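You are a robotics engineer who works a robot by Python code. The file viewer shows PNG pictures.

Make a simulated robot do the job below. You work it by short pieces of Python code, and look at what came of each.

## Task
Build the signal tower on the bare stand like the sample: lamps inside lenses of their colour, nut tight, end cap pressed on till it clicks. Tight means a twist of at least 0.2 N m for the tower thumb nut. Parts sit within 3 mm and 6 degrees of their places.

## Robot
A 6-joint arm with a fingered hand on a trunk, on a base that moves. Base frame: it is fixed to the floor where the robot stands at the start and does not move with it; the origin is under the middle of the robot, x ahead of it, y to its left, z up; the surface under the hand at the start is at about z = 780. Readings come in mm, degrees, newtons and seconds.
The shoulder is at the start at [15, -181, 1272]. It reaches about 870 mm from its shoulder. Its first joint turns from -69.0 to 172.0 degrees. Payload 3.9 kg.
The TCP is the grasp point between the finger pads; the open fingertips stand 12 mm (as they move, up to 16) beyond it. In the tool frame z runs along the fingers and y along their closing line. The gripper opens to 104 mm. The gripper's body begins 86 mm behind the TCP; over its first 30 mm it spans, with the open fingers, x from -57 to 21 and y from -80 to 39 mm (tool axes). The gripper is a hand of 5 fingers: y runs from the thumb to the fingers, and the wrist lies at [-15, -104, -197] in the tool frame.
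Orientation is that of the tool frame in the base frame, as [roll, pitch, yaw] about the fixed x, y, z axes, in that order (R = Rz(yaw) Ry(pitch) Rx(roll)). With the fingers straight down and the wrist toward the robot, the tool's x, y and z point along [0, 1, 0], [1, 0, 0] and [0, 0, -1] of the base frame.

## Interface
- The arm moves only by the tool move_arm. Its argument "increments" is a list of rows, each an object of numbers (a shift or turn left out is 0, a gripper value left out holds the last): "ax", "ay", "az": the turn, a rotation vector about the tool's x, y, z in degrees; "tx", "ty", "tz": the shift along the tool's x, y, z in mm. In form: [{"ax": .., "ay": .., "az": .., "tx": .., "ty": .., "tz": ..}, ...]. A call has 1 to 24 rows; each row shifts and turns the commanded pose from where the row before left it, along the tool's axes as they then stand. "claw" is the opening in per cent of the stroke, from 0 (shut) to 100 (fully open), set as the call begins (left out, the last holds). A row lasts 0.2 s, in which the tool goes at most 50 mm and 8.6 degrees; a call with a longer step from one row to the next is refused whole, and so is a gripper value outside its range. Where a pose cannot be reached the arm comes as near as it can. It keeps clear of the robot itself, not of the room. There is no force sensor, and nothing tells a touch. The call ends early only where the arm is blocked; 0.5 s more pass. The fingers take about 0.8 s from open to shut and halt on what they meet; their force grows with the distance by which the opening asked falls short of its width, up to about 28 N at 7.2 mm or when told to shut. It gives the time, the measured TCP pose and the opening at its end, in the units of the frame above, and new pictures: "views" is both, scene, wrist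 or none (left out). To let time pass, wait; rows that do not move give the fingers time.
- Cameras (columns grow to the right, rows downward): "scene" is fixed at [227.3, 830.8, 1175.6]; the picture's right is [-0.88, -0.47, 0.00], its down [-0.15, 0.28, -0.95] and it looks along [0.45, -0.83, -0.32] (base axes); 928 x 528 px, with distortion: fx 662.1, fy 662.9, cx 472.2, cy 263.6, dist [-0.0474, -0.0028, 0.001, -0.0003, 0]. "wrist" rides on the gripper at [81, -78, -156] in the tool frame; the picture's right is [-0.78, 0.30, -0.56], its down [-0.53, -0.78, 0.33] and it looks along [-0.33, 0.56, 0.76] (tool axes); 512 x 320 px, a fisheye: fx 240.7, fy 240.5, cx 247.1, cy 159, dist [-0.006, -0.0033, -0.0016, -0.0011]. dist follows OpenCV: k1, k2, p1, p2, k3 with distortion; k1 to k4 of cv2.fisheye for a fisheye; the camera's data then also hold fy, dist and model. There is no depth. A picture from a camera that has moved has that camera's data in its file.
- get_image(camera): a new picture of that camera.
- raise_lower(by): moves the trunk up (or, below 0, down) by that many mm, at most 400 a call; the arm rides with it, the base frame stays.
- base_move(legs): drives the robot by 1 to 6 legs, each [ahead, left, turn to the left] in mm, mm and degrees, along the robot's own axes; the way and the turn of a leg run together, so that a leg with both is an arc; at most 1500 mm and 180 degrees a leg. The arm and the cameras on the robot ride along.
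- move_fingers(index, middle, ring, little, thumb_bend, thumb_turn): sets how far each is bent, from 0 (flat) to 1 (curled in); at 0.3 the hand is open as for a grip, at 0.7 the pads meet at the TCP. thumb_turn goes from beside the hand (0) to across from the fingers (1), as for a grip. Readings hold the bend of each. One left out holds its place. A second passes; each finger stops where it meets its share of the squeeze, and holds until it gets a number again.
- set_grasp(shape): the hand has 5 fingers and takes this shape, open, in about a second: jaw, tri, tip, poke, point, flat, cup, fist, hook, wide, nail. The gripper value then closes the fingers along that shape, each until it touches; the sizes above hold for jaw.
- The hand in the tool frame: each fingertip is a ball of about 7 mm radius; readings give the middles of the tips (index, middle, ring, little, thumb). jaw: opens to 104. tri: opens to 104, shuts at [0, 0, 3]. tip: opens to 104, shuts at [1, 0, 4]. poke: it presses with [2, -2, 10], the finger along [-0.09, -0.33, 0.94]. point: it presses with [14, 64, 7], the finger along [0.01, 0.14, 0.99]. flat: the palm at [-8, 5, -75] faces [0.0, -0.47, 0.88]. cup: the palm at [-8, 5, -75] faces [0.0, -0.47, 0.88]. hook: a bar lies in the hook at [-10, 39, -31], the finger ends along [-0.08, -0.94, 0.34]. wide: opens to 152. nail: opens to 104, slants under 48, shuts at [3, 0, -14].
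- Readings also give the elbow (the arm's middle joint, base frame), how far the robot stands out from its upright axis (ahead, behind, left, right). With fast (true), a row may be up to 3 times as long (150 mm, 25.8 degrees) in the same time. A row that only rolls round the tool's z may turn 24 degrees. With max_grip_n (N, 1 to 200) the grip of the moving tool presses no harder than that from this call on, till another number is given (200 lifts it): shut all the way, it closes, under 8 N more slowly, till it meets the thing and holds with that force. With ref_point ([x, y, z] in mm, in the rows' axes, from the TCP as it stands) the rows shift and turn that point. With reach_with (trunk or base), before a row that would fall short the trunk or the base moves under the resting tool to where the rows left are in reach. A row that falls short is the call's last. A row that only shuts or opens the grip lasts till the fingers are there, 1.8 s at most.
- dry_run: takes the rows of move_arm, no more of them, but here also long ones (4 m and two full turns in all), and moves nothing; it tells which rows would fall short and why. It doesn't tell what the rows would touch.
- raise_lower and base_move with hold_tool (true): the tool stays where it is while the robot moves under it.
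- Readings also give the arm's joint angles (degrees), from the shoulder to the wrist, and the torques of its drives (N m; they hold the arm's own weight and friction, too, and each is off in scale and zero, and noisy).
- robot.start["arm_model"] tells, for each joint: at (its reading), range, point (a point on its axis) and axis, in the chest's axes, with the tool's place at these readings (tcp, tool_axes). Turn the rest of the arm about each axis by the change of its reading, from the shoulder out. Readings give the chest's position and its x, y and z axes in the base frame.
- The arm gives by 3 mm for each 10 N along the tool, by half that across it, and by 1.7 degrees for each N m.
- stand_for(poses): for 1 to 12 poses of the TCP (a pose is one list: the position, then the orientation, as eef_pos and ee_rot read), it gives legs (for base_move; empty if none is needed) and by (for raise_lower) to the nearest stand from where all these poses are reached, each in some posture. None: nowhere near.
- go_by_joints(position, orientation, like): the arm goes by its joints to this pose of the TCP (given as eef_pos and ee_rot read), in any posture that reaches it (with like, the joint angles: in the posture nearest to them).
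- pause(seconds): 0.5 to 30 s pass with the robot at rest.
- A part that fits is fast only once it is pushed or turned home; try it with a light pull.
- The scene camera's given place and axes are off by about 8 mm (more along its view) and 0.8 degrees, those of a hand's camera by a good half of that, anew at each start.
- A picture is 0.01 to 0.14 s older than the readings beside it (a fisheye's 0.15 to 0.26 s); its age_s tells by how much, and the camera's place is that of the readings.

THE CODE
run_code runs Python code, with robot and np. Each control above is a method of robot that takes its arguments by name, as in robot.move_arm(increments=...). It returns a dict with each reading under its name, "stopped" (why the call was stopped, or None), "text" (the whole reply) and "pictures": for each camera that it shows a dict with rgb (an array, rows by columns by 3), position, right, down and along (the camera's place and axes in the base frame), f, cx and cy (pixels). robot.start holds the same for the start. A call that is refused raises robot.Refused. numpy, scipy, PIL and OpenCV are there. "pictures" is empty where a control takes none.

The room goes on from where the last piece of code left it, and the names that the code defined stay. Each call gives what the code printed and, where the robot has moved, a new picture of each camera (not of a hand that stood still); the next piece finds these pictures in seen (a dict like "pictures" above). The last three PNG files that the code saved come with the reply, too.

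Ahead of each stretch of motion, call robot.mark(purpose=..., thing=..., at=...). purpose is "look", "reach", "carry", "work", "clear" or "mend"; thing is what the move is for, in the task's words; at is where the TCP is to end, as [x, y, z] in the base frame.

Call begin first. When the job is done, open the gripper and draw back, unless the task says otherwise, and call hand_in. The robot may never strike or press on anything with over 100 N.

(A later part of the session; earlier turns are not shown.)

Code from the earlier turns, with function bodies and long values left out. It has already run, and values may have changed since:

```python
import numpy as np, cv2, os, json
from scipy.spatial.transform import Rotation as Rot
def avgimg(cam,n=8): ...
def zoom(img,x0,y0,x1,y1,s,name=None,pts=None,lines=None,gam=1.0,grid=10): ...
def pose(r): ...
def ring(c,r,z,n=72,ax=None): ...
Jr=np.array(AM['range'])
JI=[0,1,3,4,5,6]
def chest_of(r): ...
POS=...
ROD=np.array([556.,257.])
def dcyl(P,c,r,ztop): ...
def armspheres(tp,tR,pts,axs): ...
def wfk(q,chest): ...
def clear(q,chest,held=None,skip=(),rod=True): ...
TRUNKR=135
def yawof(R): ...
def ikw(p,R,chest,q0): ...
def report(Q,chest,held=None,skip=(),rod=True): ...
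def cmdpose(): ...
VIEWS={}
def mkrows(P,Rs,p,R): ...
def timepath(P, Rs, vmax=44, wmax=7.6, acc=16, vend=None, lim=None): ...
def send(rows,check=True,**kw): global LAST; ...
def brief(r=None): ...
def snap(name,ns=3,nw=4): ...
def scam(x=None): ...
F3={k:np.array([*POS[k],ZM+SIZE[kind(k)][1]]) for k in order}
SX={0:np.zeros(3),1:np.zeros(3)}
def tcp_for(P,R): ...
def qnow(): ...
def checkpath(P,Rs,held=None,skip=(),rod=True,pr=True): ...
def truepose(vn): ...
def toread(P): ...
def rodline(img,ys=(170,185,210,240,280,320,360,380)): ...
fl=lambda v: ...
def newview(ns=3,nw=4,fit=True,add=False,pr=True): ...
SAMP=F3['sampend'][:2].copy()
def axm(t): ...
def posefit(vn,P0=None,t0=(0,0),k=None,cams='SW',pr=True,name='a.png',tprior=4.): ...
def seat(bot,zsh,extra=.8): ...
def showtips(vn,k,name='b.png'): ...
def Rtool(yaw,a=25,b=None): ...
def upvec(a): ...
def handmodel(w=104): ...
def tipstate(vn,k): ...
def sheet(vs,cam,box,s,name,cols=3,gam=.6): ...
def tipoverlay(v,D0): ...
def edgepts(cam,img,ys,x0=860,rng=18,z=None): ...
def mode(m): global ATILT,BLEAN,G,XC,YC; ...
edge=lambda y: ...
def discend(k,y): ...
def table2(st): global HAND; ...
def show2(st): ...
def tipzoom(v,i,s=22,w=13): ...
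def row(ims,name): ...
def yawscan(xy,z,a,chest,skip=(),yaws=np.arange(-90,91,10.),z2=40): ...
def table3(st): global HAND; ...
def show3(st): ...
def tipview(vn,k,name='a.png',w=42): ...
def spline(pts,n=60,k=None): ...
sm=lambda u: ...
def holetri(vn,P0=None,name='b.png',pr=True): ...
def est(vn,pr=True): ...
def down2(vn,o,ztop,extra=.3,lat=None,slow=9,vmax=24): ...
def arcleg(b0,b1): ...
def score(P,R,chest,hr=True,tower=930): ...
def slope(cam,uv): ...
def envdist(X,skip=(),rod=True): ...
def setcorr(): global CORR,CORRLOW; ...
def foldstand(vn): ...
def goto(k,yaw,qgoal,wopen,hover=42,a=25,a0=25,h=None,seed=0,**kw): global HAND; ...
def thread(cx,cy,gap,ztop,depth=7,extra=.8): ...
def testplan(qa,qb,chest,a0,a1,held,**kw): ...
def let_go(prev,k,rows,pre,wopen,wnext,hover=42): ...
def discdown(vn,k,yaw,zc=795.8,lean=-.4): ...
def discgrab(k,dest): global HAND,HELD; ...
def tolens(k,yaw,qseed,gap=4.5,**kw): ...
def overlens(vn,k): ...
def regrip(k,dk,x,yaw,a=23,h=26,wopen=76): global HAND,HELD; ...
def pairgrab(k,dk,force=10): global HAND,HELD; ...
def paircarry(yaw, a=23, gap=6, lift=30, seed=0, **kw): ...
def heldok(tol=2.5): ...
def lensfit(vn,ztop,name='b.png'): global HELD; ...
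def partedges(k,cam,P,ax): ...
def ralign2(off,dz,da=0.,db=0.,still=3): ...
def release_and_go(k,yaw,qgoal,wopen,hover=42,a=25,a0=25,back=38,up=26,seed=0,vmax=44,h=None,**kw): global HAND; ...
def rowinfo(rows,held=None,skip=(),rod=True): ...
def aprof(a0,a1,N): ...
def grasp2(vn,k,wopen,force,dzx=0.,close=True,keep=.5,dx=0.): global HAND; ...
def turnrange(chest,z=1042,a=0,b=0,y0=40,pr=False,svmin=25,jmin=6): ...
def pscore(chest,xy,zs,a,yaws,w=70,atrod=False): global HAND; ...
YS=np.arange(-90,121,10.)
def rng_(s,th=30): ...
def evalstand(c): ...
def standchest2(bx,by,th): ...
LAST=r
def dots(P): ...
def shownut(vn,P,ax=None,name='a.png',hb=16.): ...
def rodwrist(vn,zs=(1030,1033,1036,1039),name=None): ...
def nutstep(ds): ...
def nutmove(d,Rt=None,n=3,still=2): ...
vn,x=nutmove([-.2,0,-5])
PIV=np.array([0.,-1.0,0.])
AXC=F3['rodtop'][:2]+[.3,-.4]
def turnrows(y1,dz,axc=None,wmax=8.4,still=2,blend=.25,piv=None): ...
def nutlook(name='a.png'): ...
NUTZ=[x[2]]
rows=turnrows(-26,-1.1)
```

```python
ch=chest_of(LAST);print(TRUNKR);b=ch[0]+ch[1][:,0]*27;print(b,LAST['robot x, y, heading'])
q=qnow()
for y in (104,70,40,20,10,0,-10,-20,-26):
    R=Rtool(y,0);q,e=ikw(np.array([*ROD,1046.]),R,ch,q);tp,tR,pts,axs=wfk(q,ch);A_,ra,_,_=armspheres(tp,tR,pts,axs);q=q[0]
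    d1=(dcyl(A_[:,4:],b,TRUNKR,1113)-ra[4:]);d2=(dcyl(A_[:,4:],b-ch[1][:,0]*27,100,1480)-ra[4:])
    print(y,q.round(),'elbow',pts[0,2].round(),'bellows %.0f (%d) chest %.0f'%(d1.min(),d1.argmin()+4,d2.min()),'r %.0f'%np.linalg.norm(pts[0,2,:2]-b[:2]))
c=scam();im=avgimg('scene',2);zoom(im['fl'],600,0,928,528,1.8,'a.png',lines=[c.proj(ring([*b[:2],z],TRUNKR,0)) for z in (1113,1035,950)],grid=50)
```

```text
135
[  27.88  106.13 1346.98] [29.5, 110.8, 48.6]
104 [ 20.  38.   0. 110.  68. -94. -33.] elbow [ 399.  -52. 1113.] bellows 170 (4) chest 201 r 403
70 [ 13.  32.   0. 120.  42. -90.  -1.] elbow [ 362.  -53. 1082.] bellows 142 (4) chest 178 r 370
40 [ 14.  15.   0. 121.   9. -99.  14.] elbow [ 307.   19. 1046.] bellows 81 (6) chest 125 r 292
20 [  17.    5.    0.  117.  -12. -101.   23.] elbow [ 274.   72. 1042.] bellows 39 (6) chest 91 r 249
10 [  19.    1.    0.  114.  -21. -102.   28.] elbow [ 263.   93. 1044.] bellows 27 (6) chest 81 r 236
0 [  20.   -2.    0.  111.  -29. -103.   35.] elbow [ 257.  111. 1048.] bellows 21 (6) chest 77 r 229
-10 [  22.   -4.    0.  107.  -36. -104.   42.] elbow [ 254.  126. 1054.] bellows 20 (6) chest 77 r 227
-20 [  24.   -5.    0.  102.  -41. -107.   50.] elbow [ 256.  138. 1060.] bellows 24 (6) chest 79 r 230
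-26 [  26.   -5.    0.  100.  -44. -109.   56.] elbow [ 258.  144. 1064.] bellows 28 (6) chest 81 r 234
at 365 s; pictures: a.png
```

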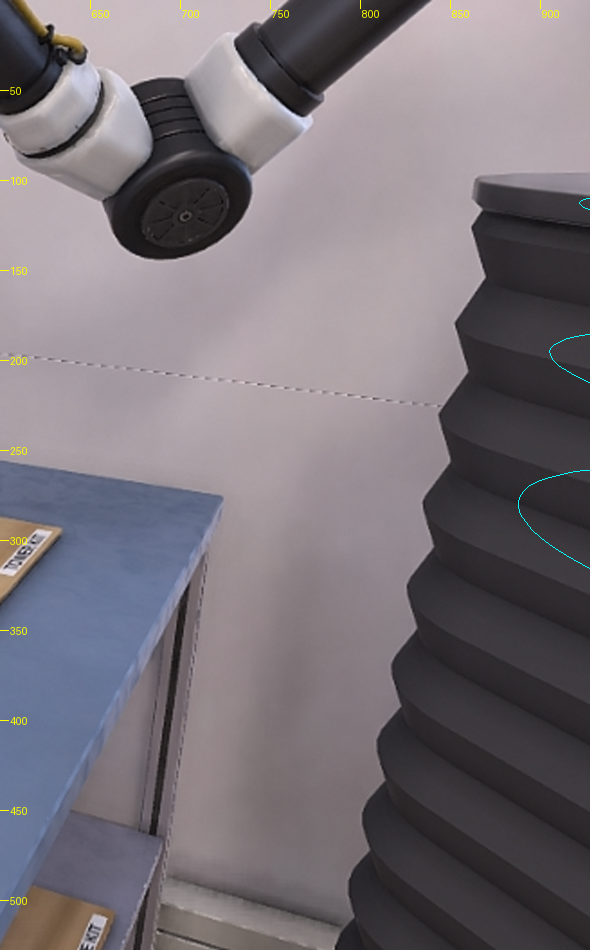

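```python
c=scam();b2=np.array(LAST['robot x, y, heading'][:2]);cp=np.array(c.pos)
for u in [(862,105),(861,126),(852,178),(843,228),(834,277)]:
    P=c.atz(np.array(u,float),1000. if u[1]>150 else 1100.);d=(P-cp)[:2];d/=np.linalg.norm(d);n=np.array([-d[1],d[0]]);n*=np.sign(n[0]);s=(cp[:2]-b2)@n
    t=(b2-cp[:2])@d;z=cp[2]+(P[2]-cp[2])*t/np.linalg.norm((P-cp)[:2]);print(u,'normal',n.round(2),'support %.0f'%s,'z %.0f'%z)
nrm=n
q=qnow()
for y in (104,60,50,40,35,30,25,20,10,0,-10,-26):
    R=Rtool(y,0);q,e=ikw(np.array([*ROD,1046.]),R,ch,q);tp,tR,pts,axs=wfk(q,ch);A_,ra,_,_=armspheres(tp,tR,pts,axs);q=q[0];A=A_[0]
    ok=A[:,2]-ra<1125;ss=((A[:,:2]-b2)@nrm-ra)[ok];rr=(np.linalg.norm(A[:,:2]-b2,axis=1)-ra)[ok];print(y,'elbow',pts[0,2].round(),'axis',axs[0,2].round(2),'nearest along normal %.0f'%ss.min(),'radial %.0f'%rr.min())
```

```text
(862, 105) normal [ 1.   -0.03] support 184 z 1117
(861, 126) normal [ 1.   -0.04] support 182 z 1098
(852, 178) normal [ 1.   -0.04] support 181 z 1048
(843, 228) normal [ 1.   -0.04] support 181 z 998
(834, 277) normal [ 1.   -0.04] support 181 z 946
104 elbow [ 399.  -52. 1113.] axis [ 0.45 -0.68  0.58] nearest along normal 285 radial 314
60 elbow [ 345.  -35. 1068.] axis [ 0.6  -0.66  0.45] nearest along normal 226 radial 255
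50 elbow [ 326.   -9. 1055.] axis [ 0.64 -0.68  0.36] nearest along normal 212 radial 235
40 elbow [ 307.   19. 1046.] axis [ 0.68 -0.69  0.26] nearest along normal 198 radial 215
35 elbow [ 298.   33. 1044.] axis [ 0.69 -0.69  0.21] nearest along normal 192 radial 203
30 elbow [ 289.   47. 1042.] axis [ 0.71 -0.69  0.16] nearest along normal 185 radial 191
25 elbow [ 281.   60. 1042.] axis [ 0.72 -0.68  0.12] nearest along normal 180 radial 181
20 elbow [ 274.   72. 1042.] axis [ 0.73 -0.68  0.08] nearest along normal 172 radial 173
10 elbow [ 263.   93. 1044.] axis [ 0.74 -0.67  0.02] nearest along normal 160 radial 160
0 elbow [ 257.  111. 1048.] axis [ 0.76 -0.65 -0.03] nearest along normal 153 radial 154
-10 elbow [ 254.  126. 1054.] axis [ 0.76 -0.64 -0.06] nearest along normal 150 radial 153
-26 elbow [ 258.  144. 1064.] axis [ 0.77 -0.63 -0.08] nearest along normal 153 radial 160
at 365 s; pictures: none, as the robot has not moved
```

```python
import inspect
print(Jr,JI,TRUNKR,POS['end'],ROD,SAMP,YS)
from PIL import Image
im=robot.get_image(camera='scene')['pictures']['scene']['rgb'];Image.fromarray(im).resize((1856,1056),Image.LANCZOS).save('a.png')
im=robot.get_image(camera='wrist')['pictures']['wrist']['rgb'];Image.fromarray(im).resize((1536,960),Image.LANCZOS).save('b.png')
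```

```text
[[ -66.  170.]
 [ -23.  147.]
 [   0.    0.]
 [   2.  144.]
 [-164.  164.]
 [-115.  115.]
 [-172.  172.]] [0, 1, 3, 4, 5, 6] 135 (np.float64(736.9847045065262), np.float64(328.32443951231386)) [555.81 257.13] [682.46 -61.55] [-90. -80. -70. -60. -50. -40. -30. -20. -10.   0.  10.  20.  30.  40.  50.  60.  70.  80.  90. 100. 110. 120.]
at 365 s; pictures: a.png, b.png
```

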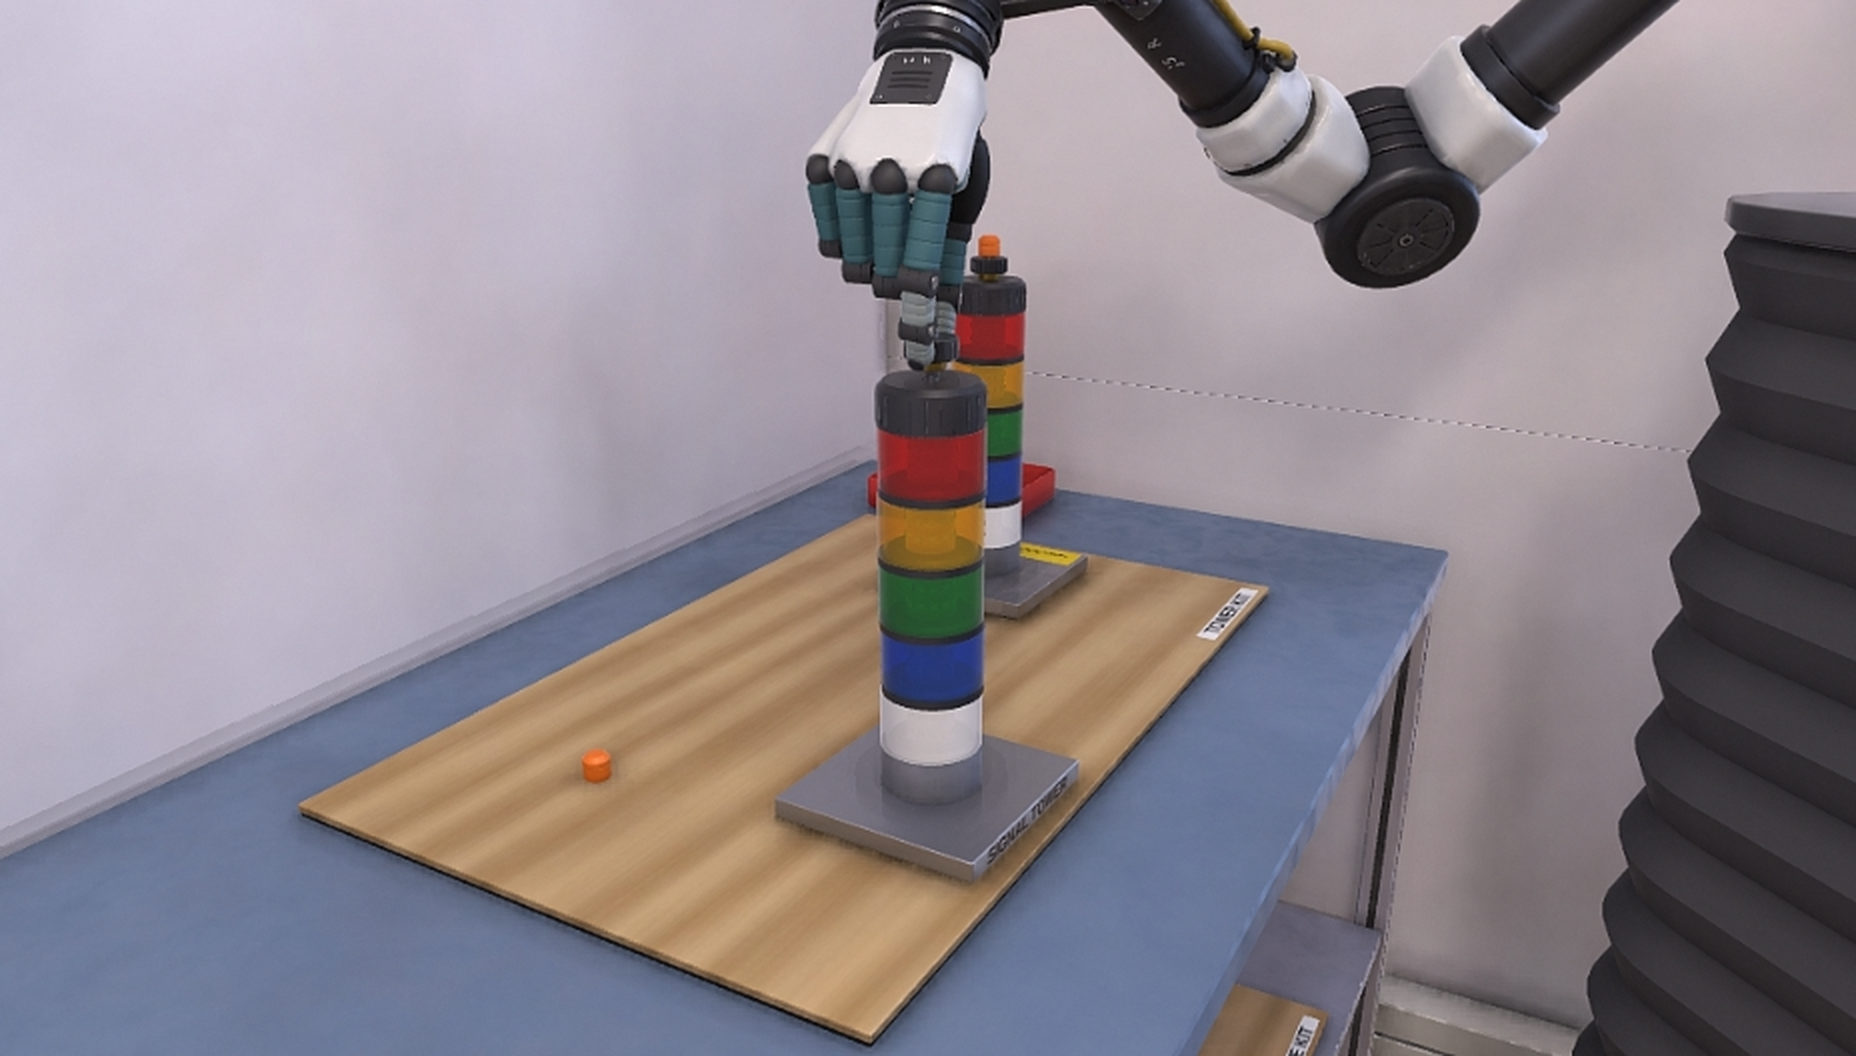

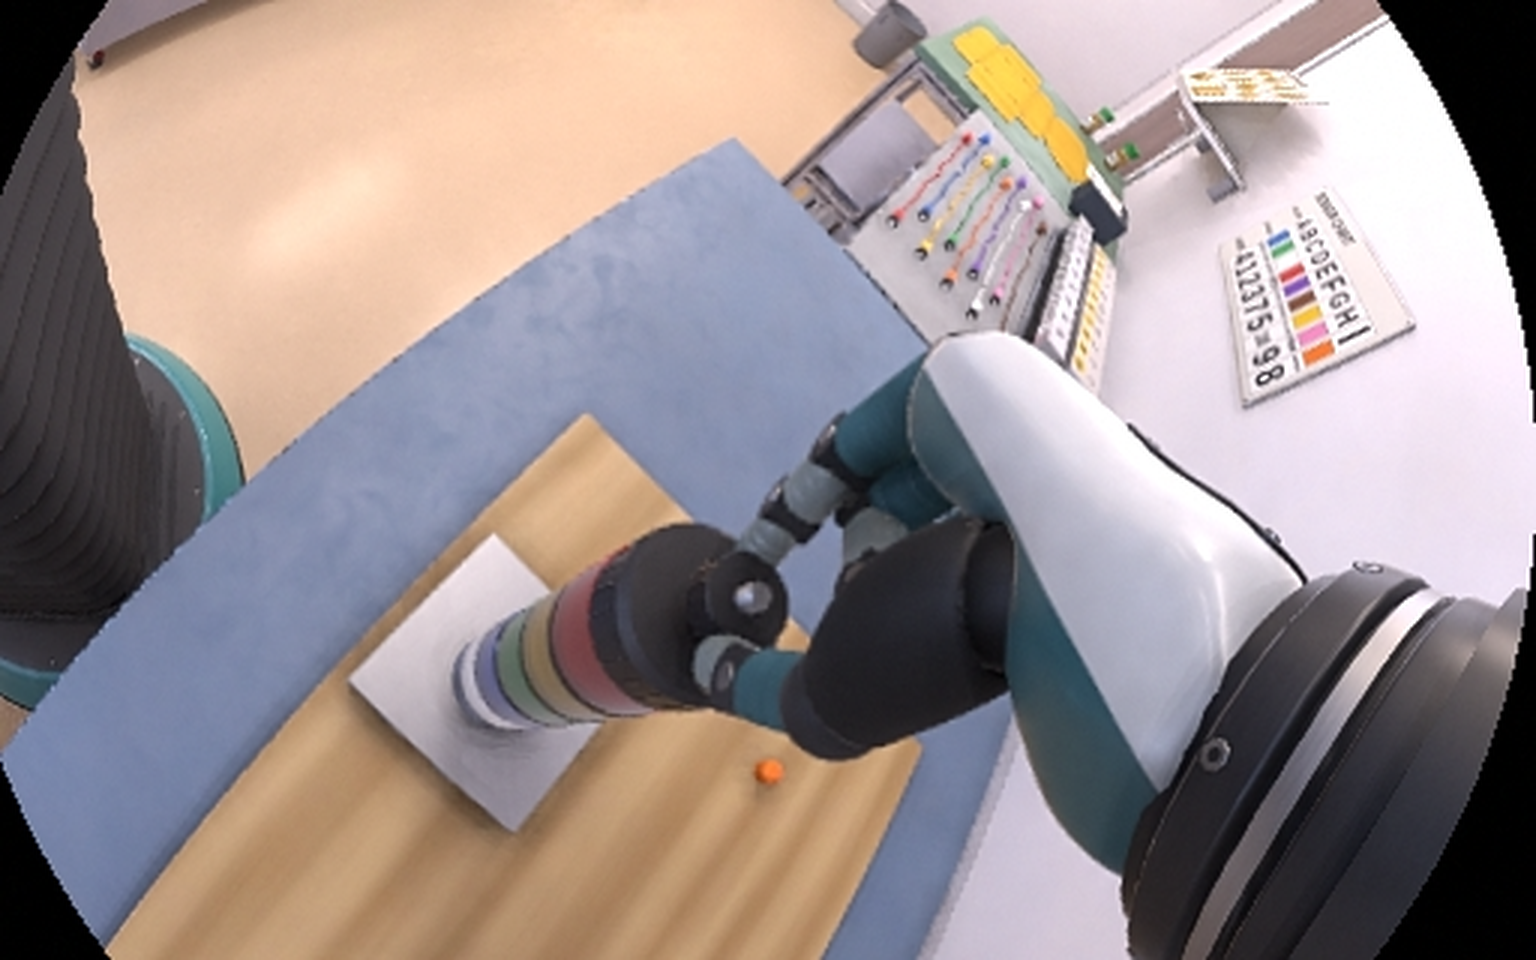

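```python
TRUNKR=184
src=inspect.getsource(clear).replace("dcyl(A_[:,4:],b,TRUNKR,1035)","dcyl(A_[:,4:],b,TRUNKR,chest[0][2]-228)")
import linecache
def defn(src,name):
    fn='<%s>'%name;linecache.cache[fn]=(len(src),None,src.splitlines(True),fn);exec(compile(src,fn,'exec'),globals())
defn(src,'clear2')
import time
t0=time.time()
b=turnrange(chest_of(LAST),z=1045,y0=60,pr=True,jmin=3);print(b[:3],time.time()-t0)
for bx in (-60,0,55):
  for by in (110,190,270):
    out=[]
    for th in (15,30,48,65):
        b=turnrange(standchest2(bx,by,th),z=1045,y0=60,jmin=4);out.append((th,b[:3]))
    print(bx,by,[(t,[int(v) for v in b]) for t,b in out],round(time.time()-t0))
```

```text
40.0 [ 15.  16.   0. 121.   9. -99.  14.] {'arm': 128, 'hand': 236, 'own': 34, 'sv': 62, 'jm': 16, 'L': 0, 'turn': 0}
60.0 [ 13.  27.   0. 122.  32. -93.   5.] {'arm': 128, 'hand': 236, 'own': 76, 'sv': 58, 'jm': 22, 'L': 0, 'turn': 0}
80.0 [ 14.  36.   0. 118.  51. -89.  -9.] {'arm': 128, 'hand': 236, 'own': 108, 'sv': 60, 'jm': 26, 'L': 0, 'turn': 0}
100.0 [ 19.  38.   0. 111.  66. -93. -29.] {'arm': 128, 'hand': 236, 'own': 122, 'sv': 66, 'jm': 22, 'L': 0, 'turn': 0}
120.0 [  26.   36.    0.  103.   74. -104.  -48.] {'arm': 128, 'hand': 236, 'own': 123, 'sv': 74, 'jm': 11, 'L': 0, 'turn': 0}
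(np.float64(90.0), np.float64(40.0), np.float64(130.0)) 0.2768418788909912
-60 110 [(15, [50, 50, 100]), (30, [90, 30, 120]), (48, [160, -40, 120]), (65, [0])] 1
-60 190 [(15, [60, 50, 110]), (30, [90, 20, 110]), (48, [160, -30, 130]), (65, [0])] 2
-60 270 [(15, [70, 30, 100]), (30, [160, -60, 100]), (48, [0]), (65, [0])] 2
0 110 [(15, [0]), (30, [0]), (48, [90, 30, 120]), (65, [0])] 3
0 190 [(15, [0]), (30, [50, 50, 100]), (48, [0]), (65, [0])] 3
0 270 [(15, [20, 60, 80]), (30, [90, 20, 110]), (48, [0]), (65, [0])] 3
55 110 [(15, [0]), (30, [0]), (48, [80, 50, 130]), (65, [0])] 4
55 190 [(15, [0]), (30, [0]), (48, [0]), (65, [0])] 4
55 270 [(15, [0]), (30, [70, 40, 110]), (48, [0]), (65, [0])] 4
at 365 s; pictures: none, as the robot has not moved
```

```python
print(cmdpose()[0],truepose('v144')[0],toread([*F3['rodtop'][:2],1045]),F3['rodtop'],NUTZ)
rows=turnrows(36,-.8)
rowinfo(rows,rod=False)
print(robot.dry_run(increments=rows)['text'][:400])
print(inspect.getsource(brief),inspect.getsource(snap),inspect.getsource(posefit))
```

```text
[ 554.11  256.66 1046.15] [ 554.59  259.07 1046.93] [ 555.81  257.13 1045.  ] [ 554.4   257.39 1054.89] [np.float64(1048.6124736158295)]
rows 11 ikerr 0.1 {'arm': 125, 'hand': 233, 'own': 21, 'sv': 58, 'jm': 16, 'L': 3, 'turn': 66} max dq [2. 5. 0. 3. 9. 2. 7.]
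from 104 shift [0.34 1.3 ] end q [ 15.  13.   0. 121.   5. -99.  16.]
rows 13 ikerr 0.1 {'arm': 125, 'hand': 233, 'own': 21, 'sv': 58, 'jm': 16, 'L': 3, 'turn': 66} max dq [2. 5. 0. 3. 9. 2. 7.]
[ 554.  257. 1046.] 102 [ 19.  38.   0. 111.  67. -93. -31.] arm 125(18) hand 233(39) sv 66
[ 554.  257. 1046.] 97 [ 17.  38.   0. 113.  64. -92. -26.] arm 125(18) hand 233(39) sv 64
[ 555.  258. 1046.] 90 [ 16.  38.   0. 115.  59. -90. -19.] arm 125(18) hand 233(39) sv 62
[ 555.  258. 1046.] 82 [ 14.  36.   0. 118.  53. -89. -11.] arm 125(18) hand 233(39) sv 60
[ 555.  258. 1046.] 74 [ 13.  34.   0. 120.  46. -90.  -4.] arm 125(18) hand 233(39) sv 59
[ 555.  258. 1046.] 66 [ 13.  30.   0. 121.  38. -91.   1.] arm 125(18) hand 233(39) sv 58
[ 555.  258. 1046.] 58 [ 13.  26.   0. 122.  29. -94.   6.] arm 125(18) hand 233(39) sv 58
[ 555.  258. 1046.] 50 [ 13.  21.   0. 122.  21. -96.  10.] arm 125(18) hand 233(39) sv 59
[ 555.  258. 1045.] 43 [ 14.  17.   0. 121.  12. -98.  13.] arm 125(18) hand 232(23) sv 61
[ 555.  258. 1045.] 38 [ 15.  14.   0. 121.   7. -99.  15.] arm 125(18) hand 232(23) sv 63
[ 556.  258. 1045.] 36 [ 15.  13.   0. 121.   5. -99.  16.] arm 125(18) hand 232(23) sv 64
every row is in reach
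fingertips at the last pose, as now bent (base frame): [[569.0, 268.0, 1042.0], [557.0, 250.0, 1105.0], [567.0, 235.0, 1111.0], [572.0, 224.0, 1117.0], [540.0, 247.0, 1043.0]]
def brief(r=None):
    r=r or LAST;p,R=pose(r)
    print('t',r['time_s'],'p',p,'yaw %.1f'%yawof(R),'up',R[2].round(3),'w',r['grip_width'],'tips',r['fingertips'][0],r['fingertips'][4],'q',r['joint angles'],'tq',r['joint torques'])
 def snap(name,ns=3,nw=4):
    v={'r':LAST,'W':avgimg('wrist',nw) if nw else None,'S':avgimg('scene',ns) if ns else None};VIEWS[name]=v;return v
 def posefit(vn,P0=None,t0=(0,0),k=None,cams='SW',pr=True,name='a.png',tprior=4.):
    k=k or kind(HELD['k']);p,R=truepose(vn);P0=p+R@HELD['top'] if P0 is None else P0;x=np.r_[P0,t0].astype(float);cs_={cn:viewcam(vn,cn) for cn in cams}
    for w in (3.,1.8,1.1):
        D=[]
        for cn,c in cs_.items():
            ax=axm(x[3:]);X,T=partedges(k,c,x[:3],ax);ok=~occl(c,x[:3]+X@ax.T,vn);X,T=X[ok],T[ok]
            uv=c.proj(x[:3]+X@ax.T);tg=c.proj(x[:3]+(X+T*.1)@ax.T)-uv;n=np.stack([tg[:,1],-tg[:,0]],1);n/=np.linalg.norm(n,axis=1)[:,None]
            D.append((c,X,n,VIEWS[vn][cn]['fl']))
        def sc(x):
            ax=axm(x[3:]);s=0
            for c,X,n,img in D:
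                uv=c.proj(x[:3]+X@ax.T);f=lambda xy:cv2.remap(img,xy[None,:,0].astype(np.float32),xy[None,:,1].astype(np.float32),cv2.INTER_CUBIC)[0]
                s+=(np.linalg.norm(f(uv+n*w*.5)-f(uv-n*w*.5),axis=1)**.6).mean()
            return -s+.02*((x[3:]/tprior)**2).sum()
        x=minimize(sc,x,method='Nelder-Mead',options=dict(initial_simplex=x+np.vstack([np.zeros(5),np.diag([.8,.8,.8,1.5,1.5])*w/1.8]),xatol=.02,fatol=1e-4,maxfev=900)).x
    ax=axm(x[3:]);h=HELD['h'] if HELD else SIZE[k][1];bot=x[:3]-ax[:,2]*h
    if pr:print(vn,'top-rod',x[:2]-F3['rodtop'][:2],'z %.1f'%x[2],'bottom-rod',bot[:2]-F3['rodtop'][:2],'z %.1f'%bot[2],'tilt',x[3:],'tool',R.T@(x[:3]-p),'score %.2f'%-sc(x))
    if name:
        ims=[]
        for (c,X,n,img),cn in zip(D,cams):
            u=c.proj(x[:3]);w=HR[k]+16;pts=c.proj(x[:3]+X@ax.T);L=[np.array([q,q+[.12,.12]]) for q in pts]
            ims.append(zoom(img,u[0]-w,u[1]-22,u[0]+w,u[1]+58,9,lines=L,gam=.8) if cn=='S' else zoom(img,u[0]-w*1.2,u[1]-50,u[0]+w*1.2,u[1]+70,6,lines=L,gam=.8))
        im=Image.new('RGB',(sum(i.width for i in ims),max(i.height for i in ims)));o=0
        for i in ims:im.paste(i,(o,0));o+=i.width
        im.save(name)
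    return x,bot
at 365 s; pictures: scene, wrist
```

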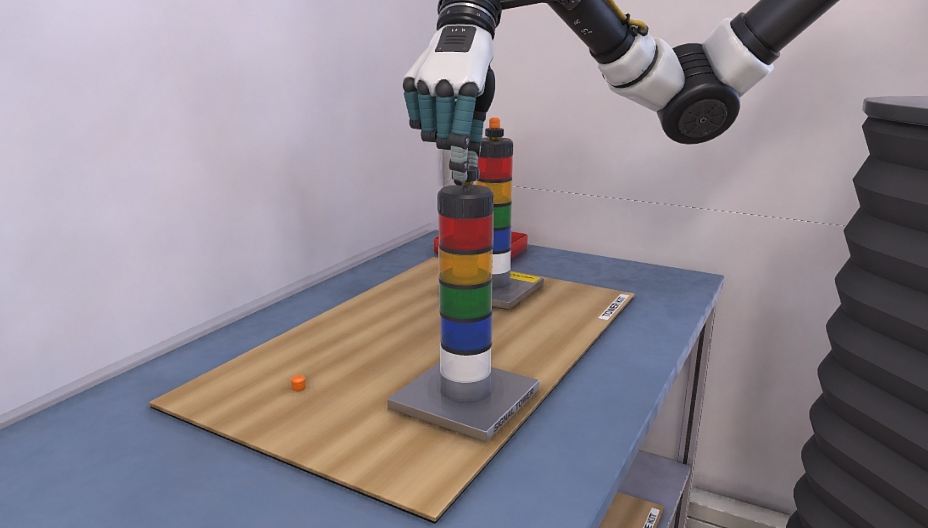

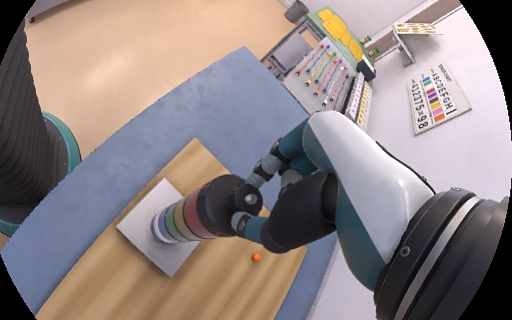

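```python
robot.mark(purpose='work',thing='tower thumb nut',at=[555.5,257.6,1045.4])
rows=turnrows(37,-.8,wmax=7.5)
send(rows);brief()
vn,x=nutlook()
print(LAST['elbow'])
```

```text
rows 12 ikerr 0.2 {'arm': 125, 'hand': 233, 'own': 23, 'sv': 58, 'jm': 16, 'L': 2, 'turn': 65} max dq [2. 4. 0. 2. 8. 2. 7.]
from 104 shift [0.34 1.3 ] end q [ 15.  14.   0. 121.   6. -99.  15.]
t 367.5 p [ 555.   257.3 1048.1] yaw 37.1 up [ 0.  0. -1.] w 20.1 tips [0.1, 15.5, 4.0] [-0.4, -19.3, 2.5] q [14.4, 13.9, 0.0, 121.2, 6.1, -99.0, 15.2] tq [8.76, 3.73, -0.94, 5.18, -0.4, 0.21, 0.07]
v145 VX [ 1.31  0.53 -0.68  0.05 -0.01  0.07] stc3(-0.1,-0.0) stc4(-0.3,0.4) matBR(0.2,0.4) matFL(0.2,0.0) matBL(0.1,-0.3)
v145 top-rod [ 0.17 -0.39] z 1049.0 bottom-rod [ 0.22 -0.17] z 1033.0 tilt [ 0.77 -0.17] tool [-0.06 -0.87 -0.48] score 23.32
rod in tool [ 0.35 -0.77 -0.48] cmd-true [ 0.35 -0.09 -3.15] rodline [np.float64(-0.1)]
[300.2, 27.9, 1042.6]
at 368 s; pictures: scene, wrist, a.png
```

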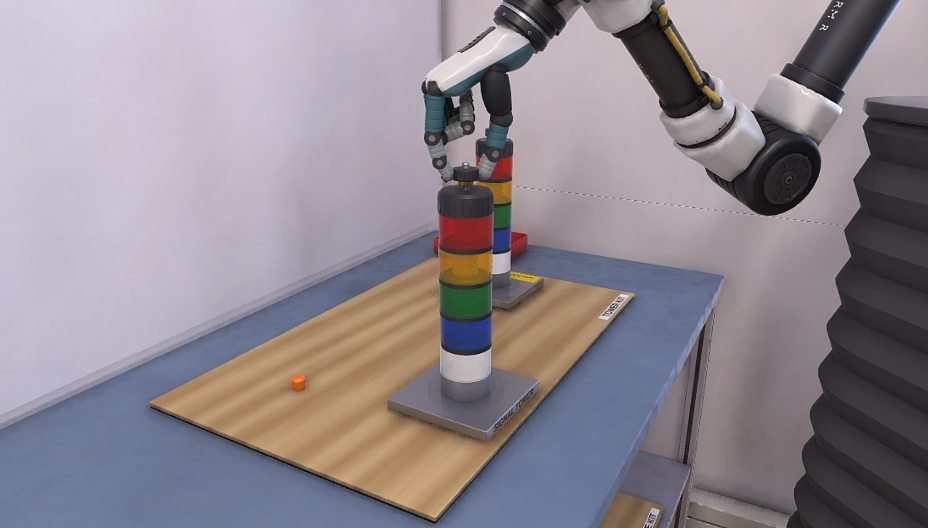

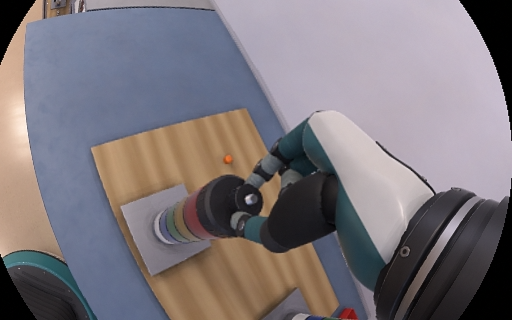

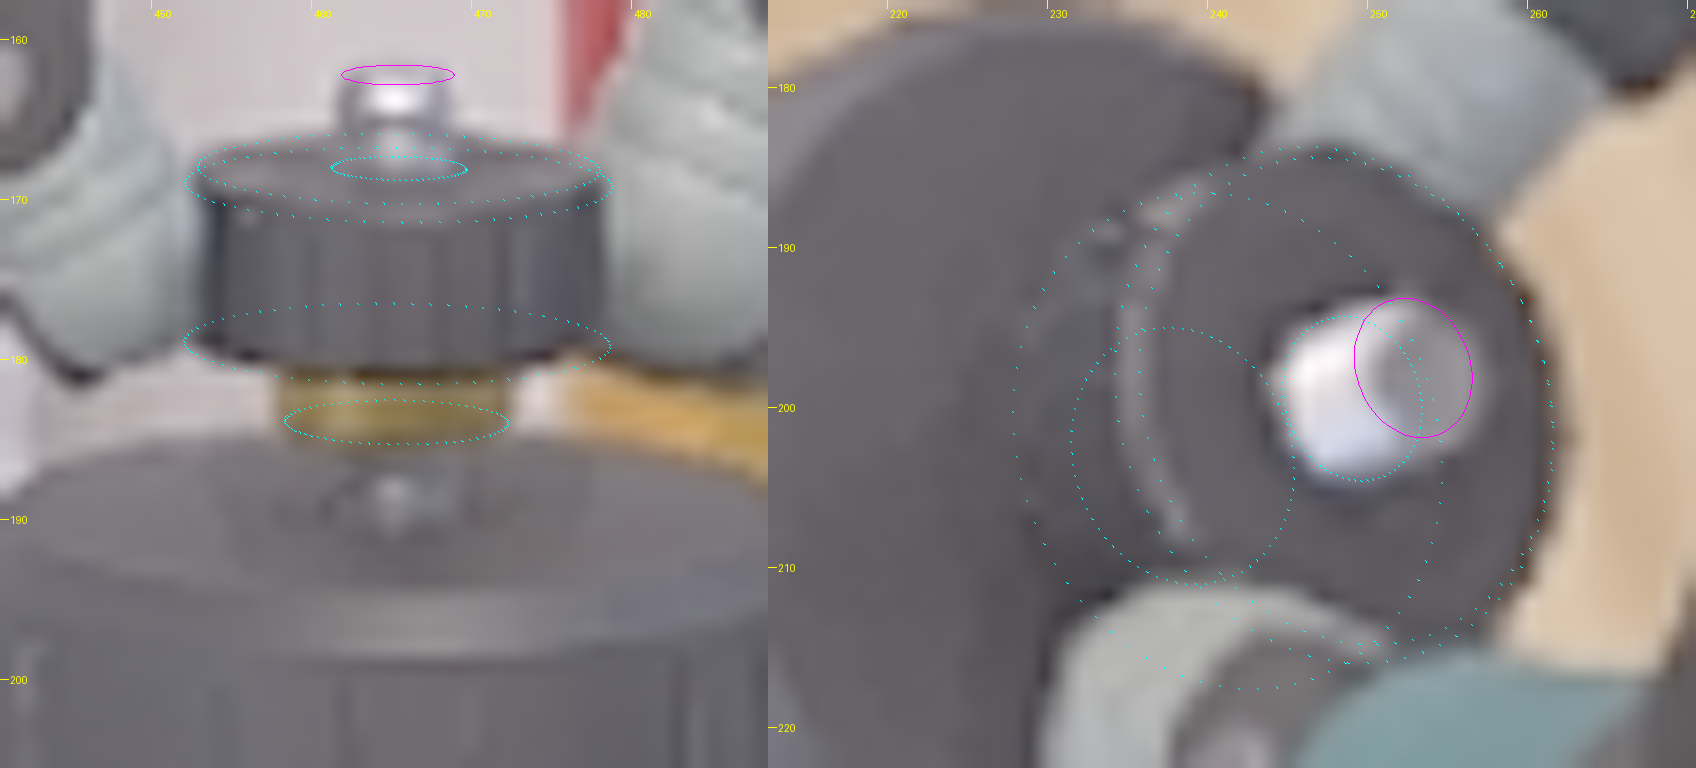

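```python
c=scam();u=c.proj(np.array([*F3['rodtop'][:2],1045]))
ims=[zoom(VIEWS[v]['S']['fl'],u[0]-20,u[1]-14,u[0]+20,u[1]+30,14,gam=.55) for v in ('v144','v145')]
us=c.proj(np.array([*SAMP,1045]));print(u,us)
ims.append(zoom(VIEWS['v144']['S']['fl'],us[0]-14,us[1]-18,us[0]+14,us[1]+13,20,gam=.55))
row(ims,'a.png')
g=lambda v:VIEWS[v]['S']['fl'].mean(2)
for v in ('v143','v144','v145'):
    print(v,'col474',g(v)[160:192,473:476].mean(1).round())
    print(v,'col470',g(v)[160:192,469:472].mean(1).round())
```

```text
[465.39 172.09] [494.57 128.61]
v143 col474 [119. 121.  87.  57.  61.  63.  71.  47.  48.  49.  49.  50.  50.  52.  51.  48.  47. 145. 150. 152. 165. 128. 165. 165. 142.  82.  73.  72.  70.  69.  68.
  66.]
v143 col470 [ 97.  93.  66.  45.  57.  58.  55.  38.  35.  37.  37.  38.  39.  40.  40.  41.  37.  38.  66.  61.  56. 150. 163. 159. 124.  69.  74.  72.  67.  64.  62.
  62.]
v144 col474 [121. 116. 104.  83. 106. 115.  87.  50.  56.  59.  72.  56.  56.  54.  52.  51.  51.  51.  50.  48.  49. 130. 148. 147. 129.  74.  66.  67.  65.  64.  66.
  64.]
v144 col470 [104. 101.  77.  89. 100.  98.  60.  58.  58.  56.  71.  42.  37.  36.  36.  37.  37.  39.  39.  38.  32.  49.  65.  65.  56.  56.  67.  66.  64.  60.  57.
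  58.]
v145 col474 [170. 170. 170. 170. 169. 173. 155.  78.  78.  84.  59.  47.  49.  49.  48.  47.  46.  43.  42.  39.  32. 119. 158. 151. 132.  77.  63.  62.  59.  56.  59.
  58.]
v145 col470 [172. 173. 173. 172. 165. 169. 104.  69.  68.  71.  71.  56.  50.  50.  49.  48.  47.  46.  45.  44.  41.  31.  64.  60.  53.  54.  61.  59.  58.  54.  51.
  53.]
at 368 s; pictures: a.png
```

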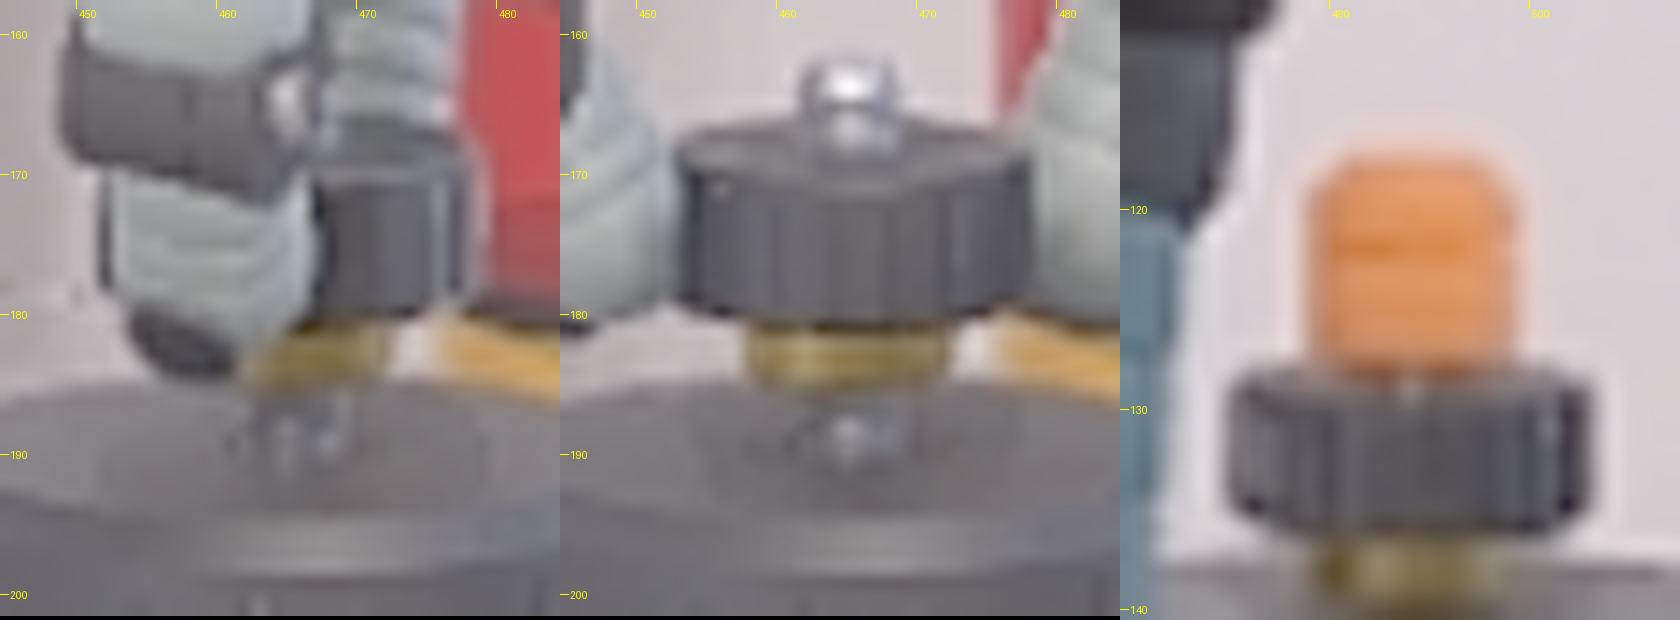

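```python
def strokeinfo(chest,z=1045):
    ys=np.arange(135,-71,-5.);Rs=np.array([Rtool(y,0) for y in ys]);P=np.array([tcp_for([*ROD,z],R) for R in Rs]);i0=int(np.where(ys==40)[0][0]);Q=np.zeros((len(ys),7));ok=np.zeros(len(ys),bool)
    for sg in (1,-1):
        q=qnow();i=i0
        while 0<=i<len(ys):
            q2,e=ikw(P[i],Rs[i],chest,q)
            if e[0]>1:break
            Q[i]=q=q2[0];ok[i]=True;i+=sg
    tp,tR,da,dh,ds,sv=clear(Q,chest,rod=False);jm=np.minimum(Q-Jr[:,0],Jr[:,1]-Q)[:,JI].min(1)
    return ys,Q,ok,ds.min(1),da.min(1),sv,jm
def srange(chest,own=22,z=1045):
    ys,Q,ok,ds,da,sv,jm=strokeinfo(chest,z);g=ok&(ds>=own)&(da>=30)&(sv>=28)&(jm>=4);i0=int(np.where(ys==40)[0][0])
    if not g[i0]:return None
    a=b=i0
    while a>0 and g[a-1]:a-=1
    while b<len(ys)-1 and g[b+1]:b+=1
    return int(ys[a]),int(ys[b]),int(ds[a:b+1].min())
HAND=handmodel(44)
for bx,by in ((29.5,110.8),(0,90),(-20,75),(-40,60),(-30,110),(-60,110),(-30,160),(-60,160),(0,40),(30,20)):
    print(bx,by,[(th,srange(standchest2(bx,by,th))) for th in (40,48.6,56,64)])
```

```text
29.5 110.8 [(40, None), (48.6, (130, 40, 30)), (56, (55, 10, 23)), (64, None)]
0 90 [(40, None), (48.6, (125, 30, 23)), (56, (135, -15, 22)), (64, None)]
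-20 75 [(40, None), (48.6, (125, 20, 22)), (56, (135, -20, 35)), (64, None)]
-40 60 [(40, (125, 40, 25)), (48.6, (125, -45, 23)), (56, (130, -30, 45)), (64, (45, -10, 75))]
-30 110 [(40, (115, 35, 23)), (48.6, (125, -10, 22)), (56, (135, -15, 47)), (64, None)]
-60 110 [(40, (120, 10, 22)), (48.6, (125, -40, 41)), (56, (135, -25, 62)), (64, None)]
-30 160 [(40, (115, 20, 22)), (48.6, (130, -25, 31)), (56, None), (64, None)]
-60 160 [(40, (115, -50, 23)), (48.6, (125, -35, 48)), (56, None), (64, None)]
0 40 [(40, None), (48.6, None), (56, (135, 15, 24)), (64, (65, -5, 48))]
30 20 [(40, None), (48.6, None), (56, (130, 40, 24)), (64, (135, -5, 22))]
at 368 s; pictures: none, as the robot has not moved
```

```python
for c_ in ((-35,85,53),(-35,95,52),(-40,90,52),(-45,85,52),(-30,90,54)):print(c_,srange(standchest2(*c_)),srange(standchest2(c_[0]+4,c_[1]+2,c_[2]+.7)))
leg,path=arcleg(LAST['robot x, y, heading'],(-40,88,52.3));print(leg,np.round(path[::3],1))
q=qnow();p,R=pose(LAST)
for b in path[::2]+[path[-1]]:
    ch=standchest2(*b);q2,e=ikw(p,R,ch,q);q=q2[0];print(np.round(b),q.round(),report(q2,ch,rod=False))
```

```text
(-35, 85, 53) (130, -30, 36) (130, -25, 36)
(-35, 95, 52) (130, -30, 34) (130, -30, 34)
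(-40, 90, 52) (130, -35, 36) (130, -30, 36)
(-45, 85, 52) (130, -35, 39) (130, -30, 39)
(-30, 90, 54) (130, -25, 36) (135, -20, 36)
[-61.84534217712448, 39.078168966035335, 3.6999999999999957] [[ 28.8 110.6  48.6]
 [  9.9 104.9  49.6]
 [ -8.9  98.8  50.6]
 [-27.6  92.4  51.6]]
[ 29. 111.  49.] [  14.   14.    0.  122.    6. -100.   16.] {'arm': 128, 'hand': 236, 'own': 23, 'sv': 62, 'jm': 15, 'L': 0, 'turn': 0}
[ 16. 107.  49.] [ 15.  16.   0. 120.   8. -98.  17.] {'arm': 128, 'hand': 236, 'own': 37, 'sv': 63, 'jm': 17, 'L': 0, 'turn': 0}
[  4. 103.  50.] [ 15.  19.   0. 118.  10. -97.  18.] {'arm': 128, 'hand': 236, 'own': 47, 'sv': 65, 'jm': 18, 'L': 0, 'turn': 0}
[-9. 99. 51.] [ 16.  21.   0. 116.  12. -96.  19.] {'arm': 128, 'hand': 236, 'own': 57, 'sv': 67, 'jm': 19, 'L': 0, 'turn': 0}
[-21.  95.  51.] [ 17.  23.   0. 114.  13. -94.  20.] {'arm': 128, 'hand': 236, 'own': 65, 'sv': 68, 'jm': 21, 'L': 0, 'turn': 0}
[-34.  90.  52.] [ 18.  25.   0. 112.  15. -93.  21.] {'arm': 128, 'hand': 236, 'own': 73, 'sv': 70, 'jm': 22, 'L': 0, 'turn': 0}
[-40.  88.  52.] [ 18.  26.   0. 110.  15. -92.  21.] {'arm': 128, 'hand': 236, 'own': 77, 'sv': 71, 'jm': 23, 'L': 0, 'turn': 0}
at 368 s; pictures: none, as the robot has not moved
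```

```python
robot.mark(purpose='clear',thing='tower thumb nut',at=[555,257.3,1051])
send([{},{'tz':-3},{'tz':-3},{}],claw=56/1.04,max_grip_n=10);brief()
robot.mark(purpose='reach',thing='tower thumb nut',at=fl(pose(LAST)[0]))
r=robot.base_move(legs=[leg],hold_tool=True);LAST=r;print(r['stopped'],r['robot x, y, heading']);brief()
SX[6]=SX[5].copy();STAND_NOW=6;vn=newview(6,6);foldstand(vn)
p,R=truepose(vn);print(p,cmdpose()[0],toread([*F3['rodtop'][:2],1045]),R.T@(np.array([*F3['rodtop'][:2],1048.3])-p))
shownut(vn,np.array([*F3['rodtop'][:2],1048.3]))
```

```text
t 369.3 p [ 555.4  258.1 1051.9] yaw 37.2 up [ 0.  0. -1.] w 56.6 tips [-0.5, 34.8, 3.5] [-0.4, -36.1, 3.4] q [14.9, 13.9, 0.0, 121.5, 6.2, -99.8, 15.1] tq [10.88, 4.48, -0.62, 5.74, -0.7, 0.59, 0.06]
None [-45.9, 86.6, 52.4]
t 371.3 p [ 554.3  259.2 1052.3] yaw 37.1 up [ 0.01  0.   -1.  ] w 56.7 tips [-0.5, 34.8, 3.5] [-0.4, -36.1, 3.4] q [19.4, 25.8, 0.0, 109.7, 15.6, -92.2, 20.4] tq [11.4, 7.31, -0.81, 6.25, -0.82, 0.66, 0.11]
v146 VX [-0.18 -0.87 -0.22 -0.14  0.03  0.23] stc3(-0.1,-0.3) stc4(-0.3,0.1) matBR(-0.2,0.3) matFL(0.4,-0.1) matBL(0.4,-0.1)
v146 VX [ 0.36 -1.8  -0.24 -0.16 -0.    0.06] stc3(-0.2,-0.2) stc4(-0.4,0.1) matBR(-0.1,0.2) matFL(0.3,-0.1) matBL(0.2,-0.2)
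v146 VX [ 0.15 -0.61 -0.22 -0.1   0.01  0.07] stc3(-0.2,-0.1) stc4(-0.2,0.1) matBR(-0.2,0.1) matFL(0.3,-0.1) matBL(0.3,-0.2)
SX [-1.52 -1.37  0.12] [1.37 0.25 0.  ]
[ 552.76  257.34 1052.24] [ 553.92  259.05 1051.53] [ 556.27  257.54 1045.  ] [-0.96  1.32  3.94]
at 371 s; pictures: scene, wrist, a.png
```

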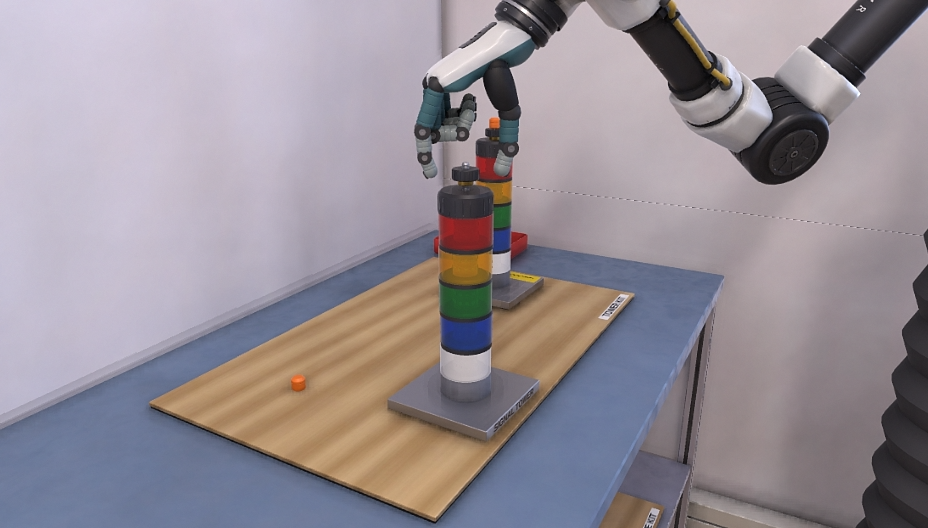

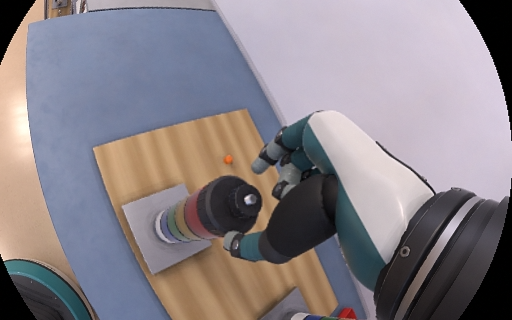

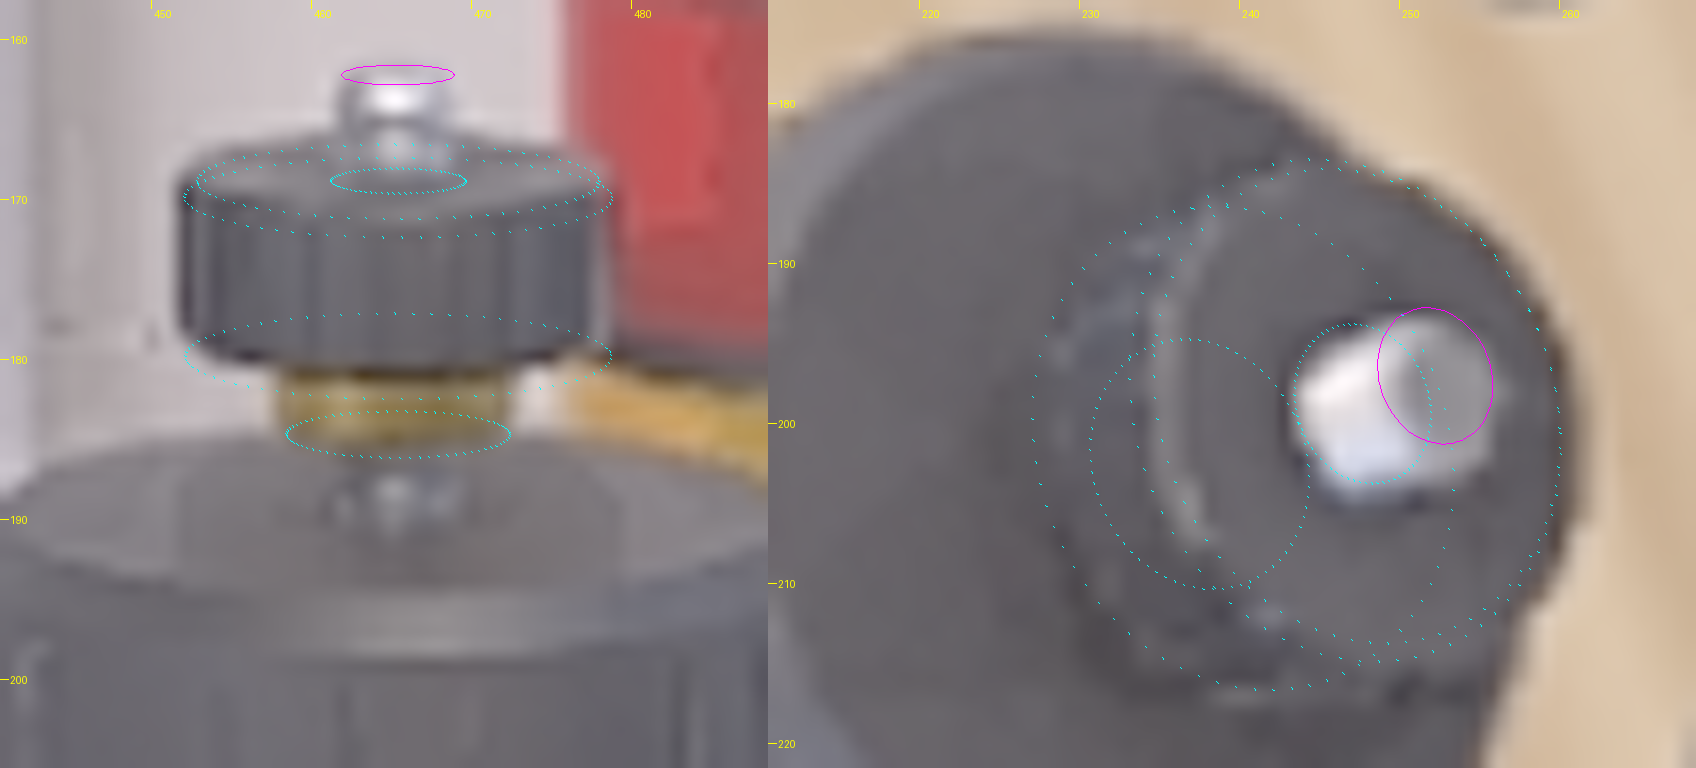

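```python
AXC=np.array([556.2,258.2])
defn('''def backrows(y1,z,axc=None,wmax=17.,lead=0,still=2):
    # open hand: swing back about the rod; the shift goes into the first and last (slow) rows, the middle rows only roll
    axc=AXC if axc is None else axc;pc,Rc=cmdpose();y0=float(yawof(Rc));R1=Rtool(y1,0);p1=np.array([*axc,z])-R1@PIV
    D=y1-y0;sg=np.sign(D);ends=[3.,8.];mid=abs(D)-2*sum(ends);n=int(np.ceil(mid/wmax));w=np.ones(n)
    if n>2:w[0]=w[-1]=.8
    st=np.r_[ends,w/w.sum()*mid,ends[::-1]]*sg;Y=y0+np.cumsum(st);Rs=[Rtool(y,0) for y in Y]
    P=[pc+(p1-pc)*f for f in [.3,.7]+[.7]*n+[1,1]]
    rows=mkrows(P,Rs,pc,Rc)
    for i in range(2,2+n):rows[i]={'az':rows[i]['az']}
    Q=checkpath(np.array(P),np.array(Rs),rod=False);print('from',round(y0),'shift',p1-pc,'end q',Q[-1].round(),st.round())
    return [{}]*lead+rows+[{}]*still
''','backrows')
print(srange(chest_of(LAST)))
rows=backrows(130,1046.3)
print(robot.dry_run(increments=rows)['text'][:300])
robot.mark(purpose='reach',thing='tower thumb nut',at=[555.6,259,1046.3])
send(rows,claw=42/1.04);brief()
vn=newview(6,6);p,R=truepose(vn);print(p,cmdpose()[0],R.T@(np.array([*F3['rodtop'][:2],1049])-p))
shownut(vn,np.array([*F3['rodtop'][:2],1049]))
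```

```text
(130, -35, 42)
rows 9 ikerr 0.1 {'arm': 125, 'hand': 234, 'own': 83, 'sv': 67, 'jm': 5, 'L': 4, 'turn': 90} max dq [ 6.  5.  0.  8. 14.  8. 17.]
from 37 shift [ 1.64 -0.08 -5.23] end q [  40.   34.    0.   76.   69. -110.  -69.] [ 3.  8. 12. 15. 15. 15. 12.  8.  3.]
every row is in reach
fingertips at the last pose, as now bent (base frame): [[533.0, 286.0, 1042.0], [565.0, 261.0, 1093.0], [579.0, 269.0, 1101.0], [588.0, 276.0, 1108.0], [579.0, 231.0, 1043.0]]
t 374.3 p [ 554.9  259.3 1044.4] yaw 130.0 up [ 0.  0. -1.] w 41.5 tips [0.3, 28.5, 4.0] [0.2, -29.2, 3.3] q [39.8, 34.2, 0.0, 76.9, 69.3, -110.3, -68.9] tq [14.81, 8.17, -0.88, 5.95, 0.11, 0.23, 0.13]
v147 VX [ 1.32 -0.41  0.   -0.03 -0.07 -0.01] stc1(-0.0,-0.2) stc4(0.0,-0.1)
[ 554.71  260.14 1044.49] [ 555.49  258.6  1046.16] [ 2.02 -1.89 -4.51]
at 374 s; pictures: scene, wrist, a.png
```

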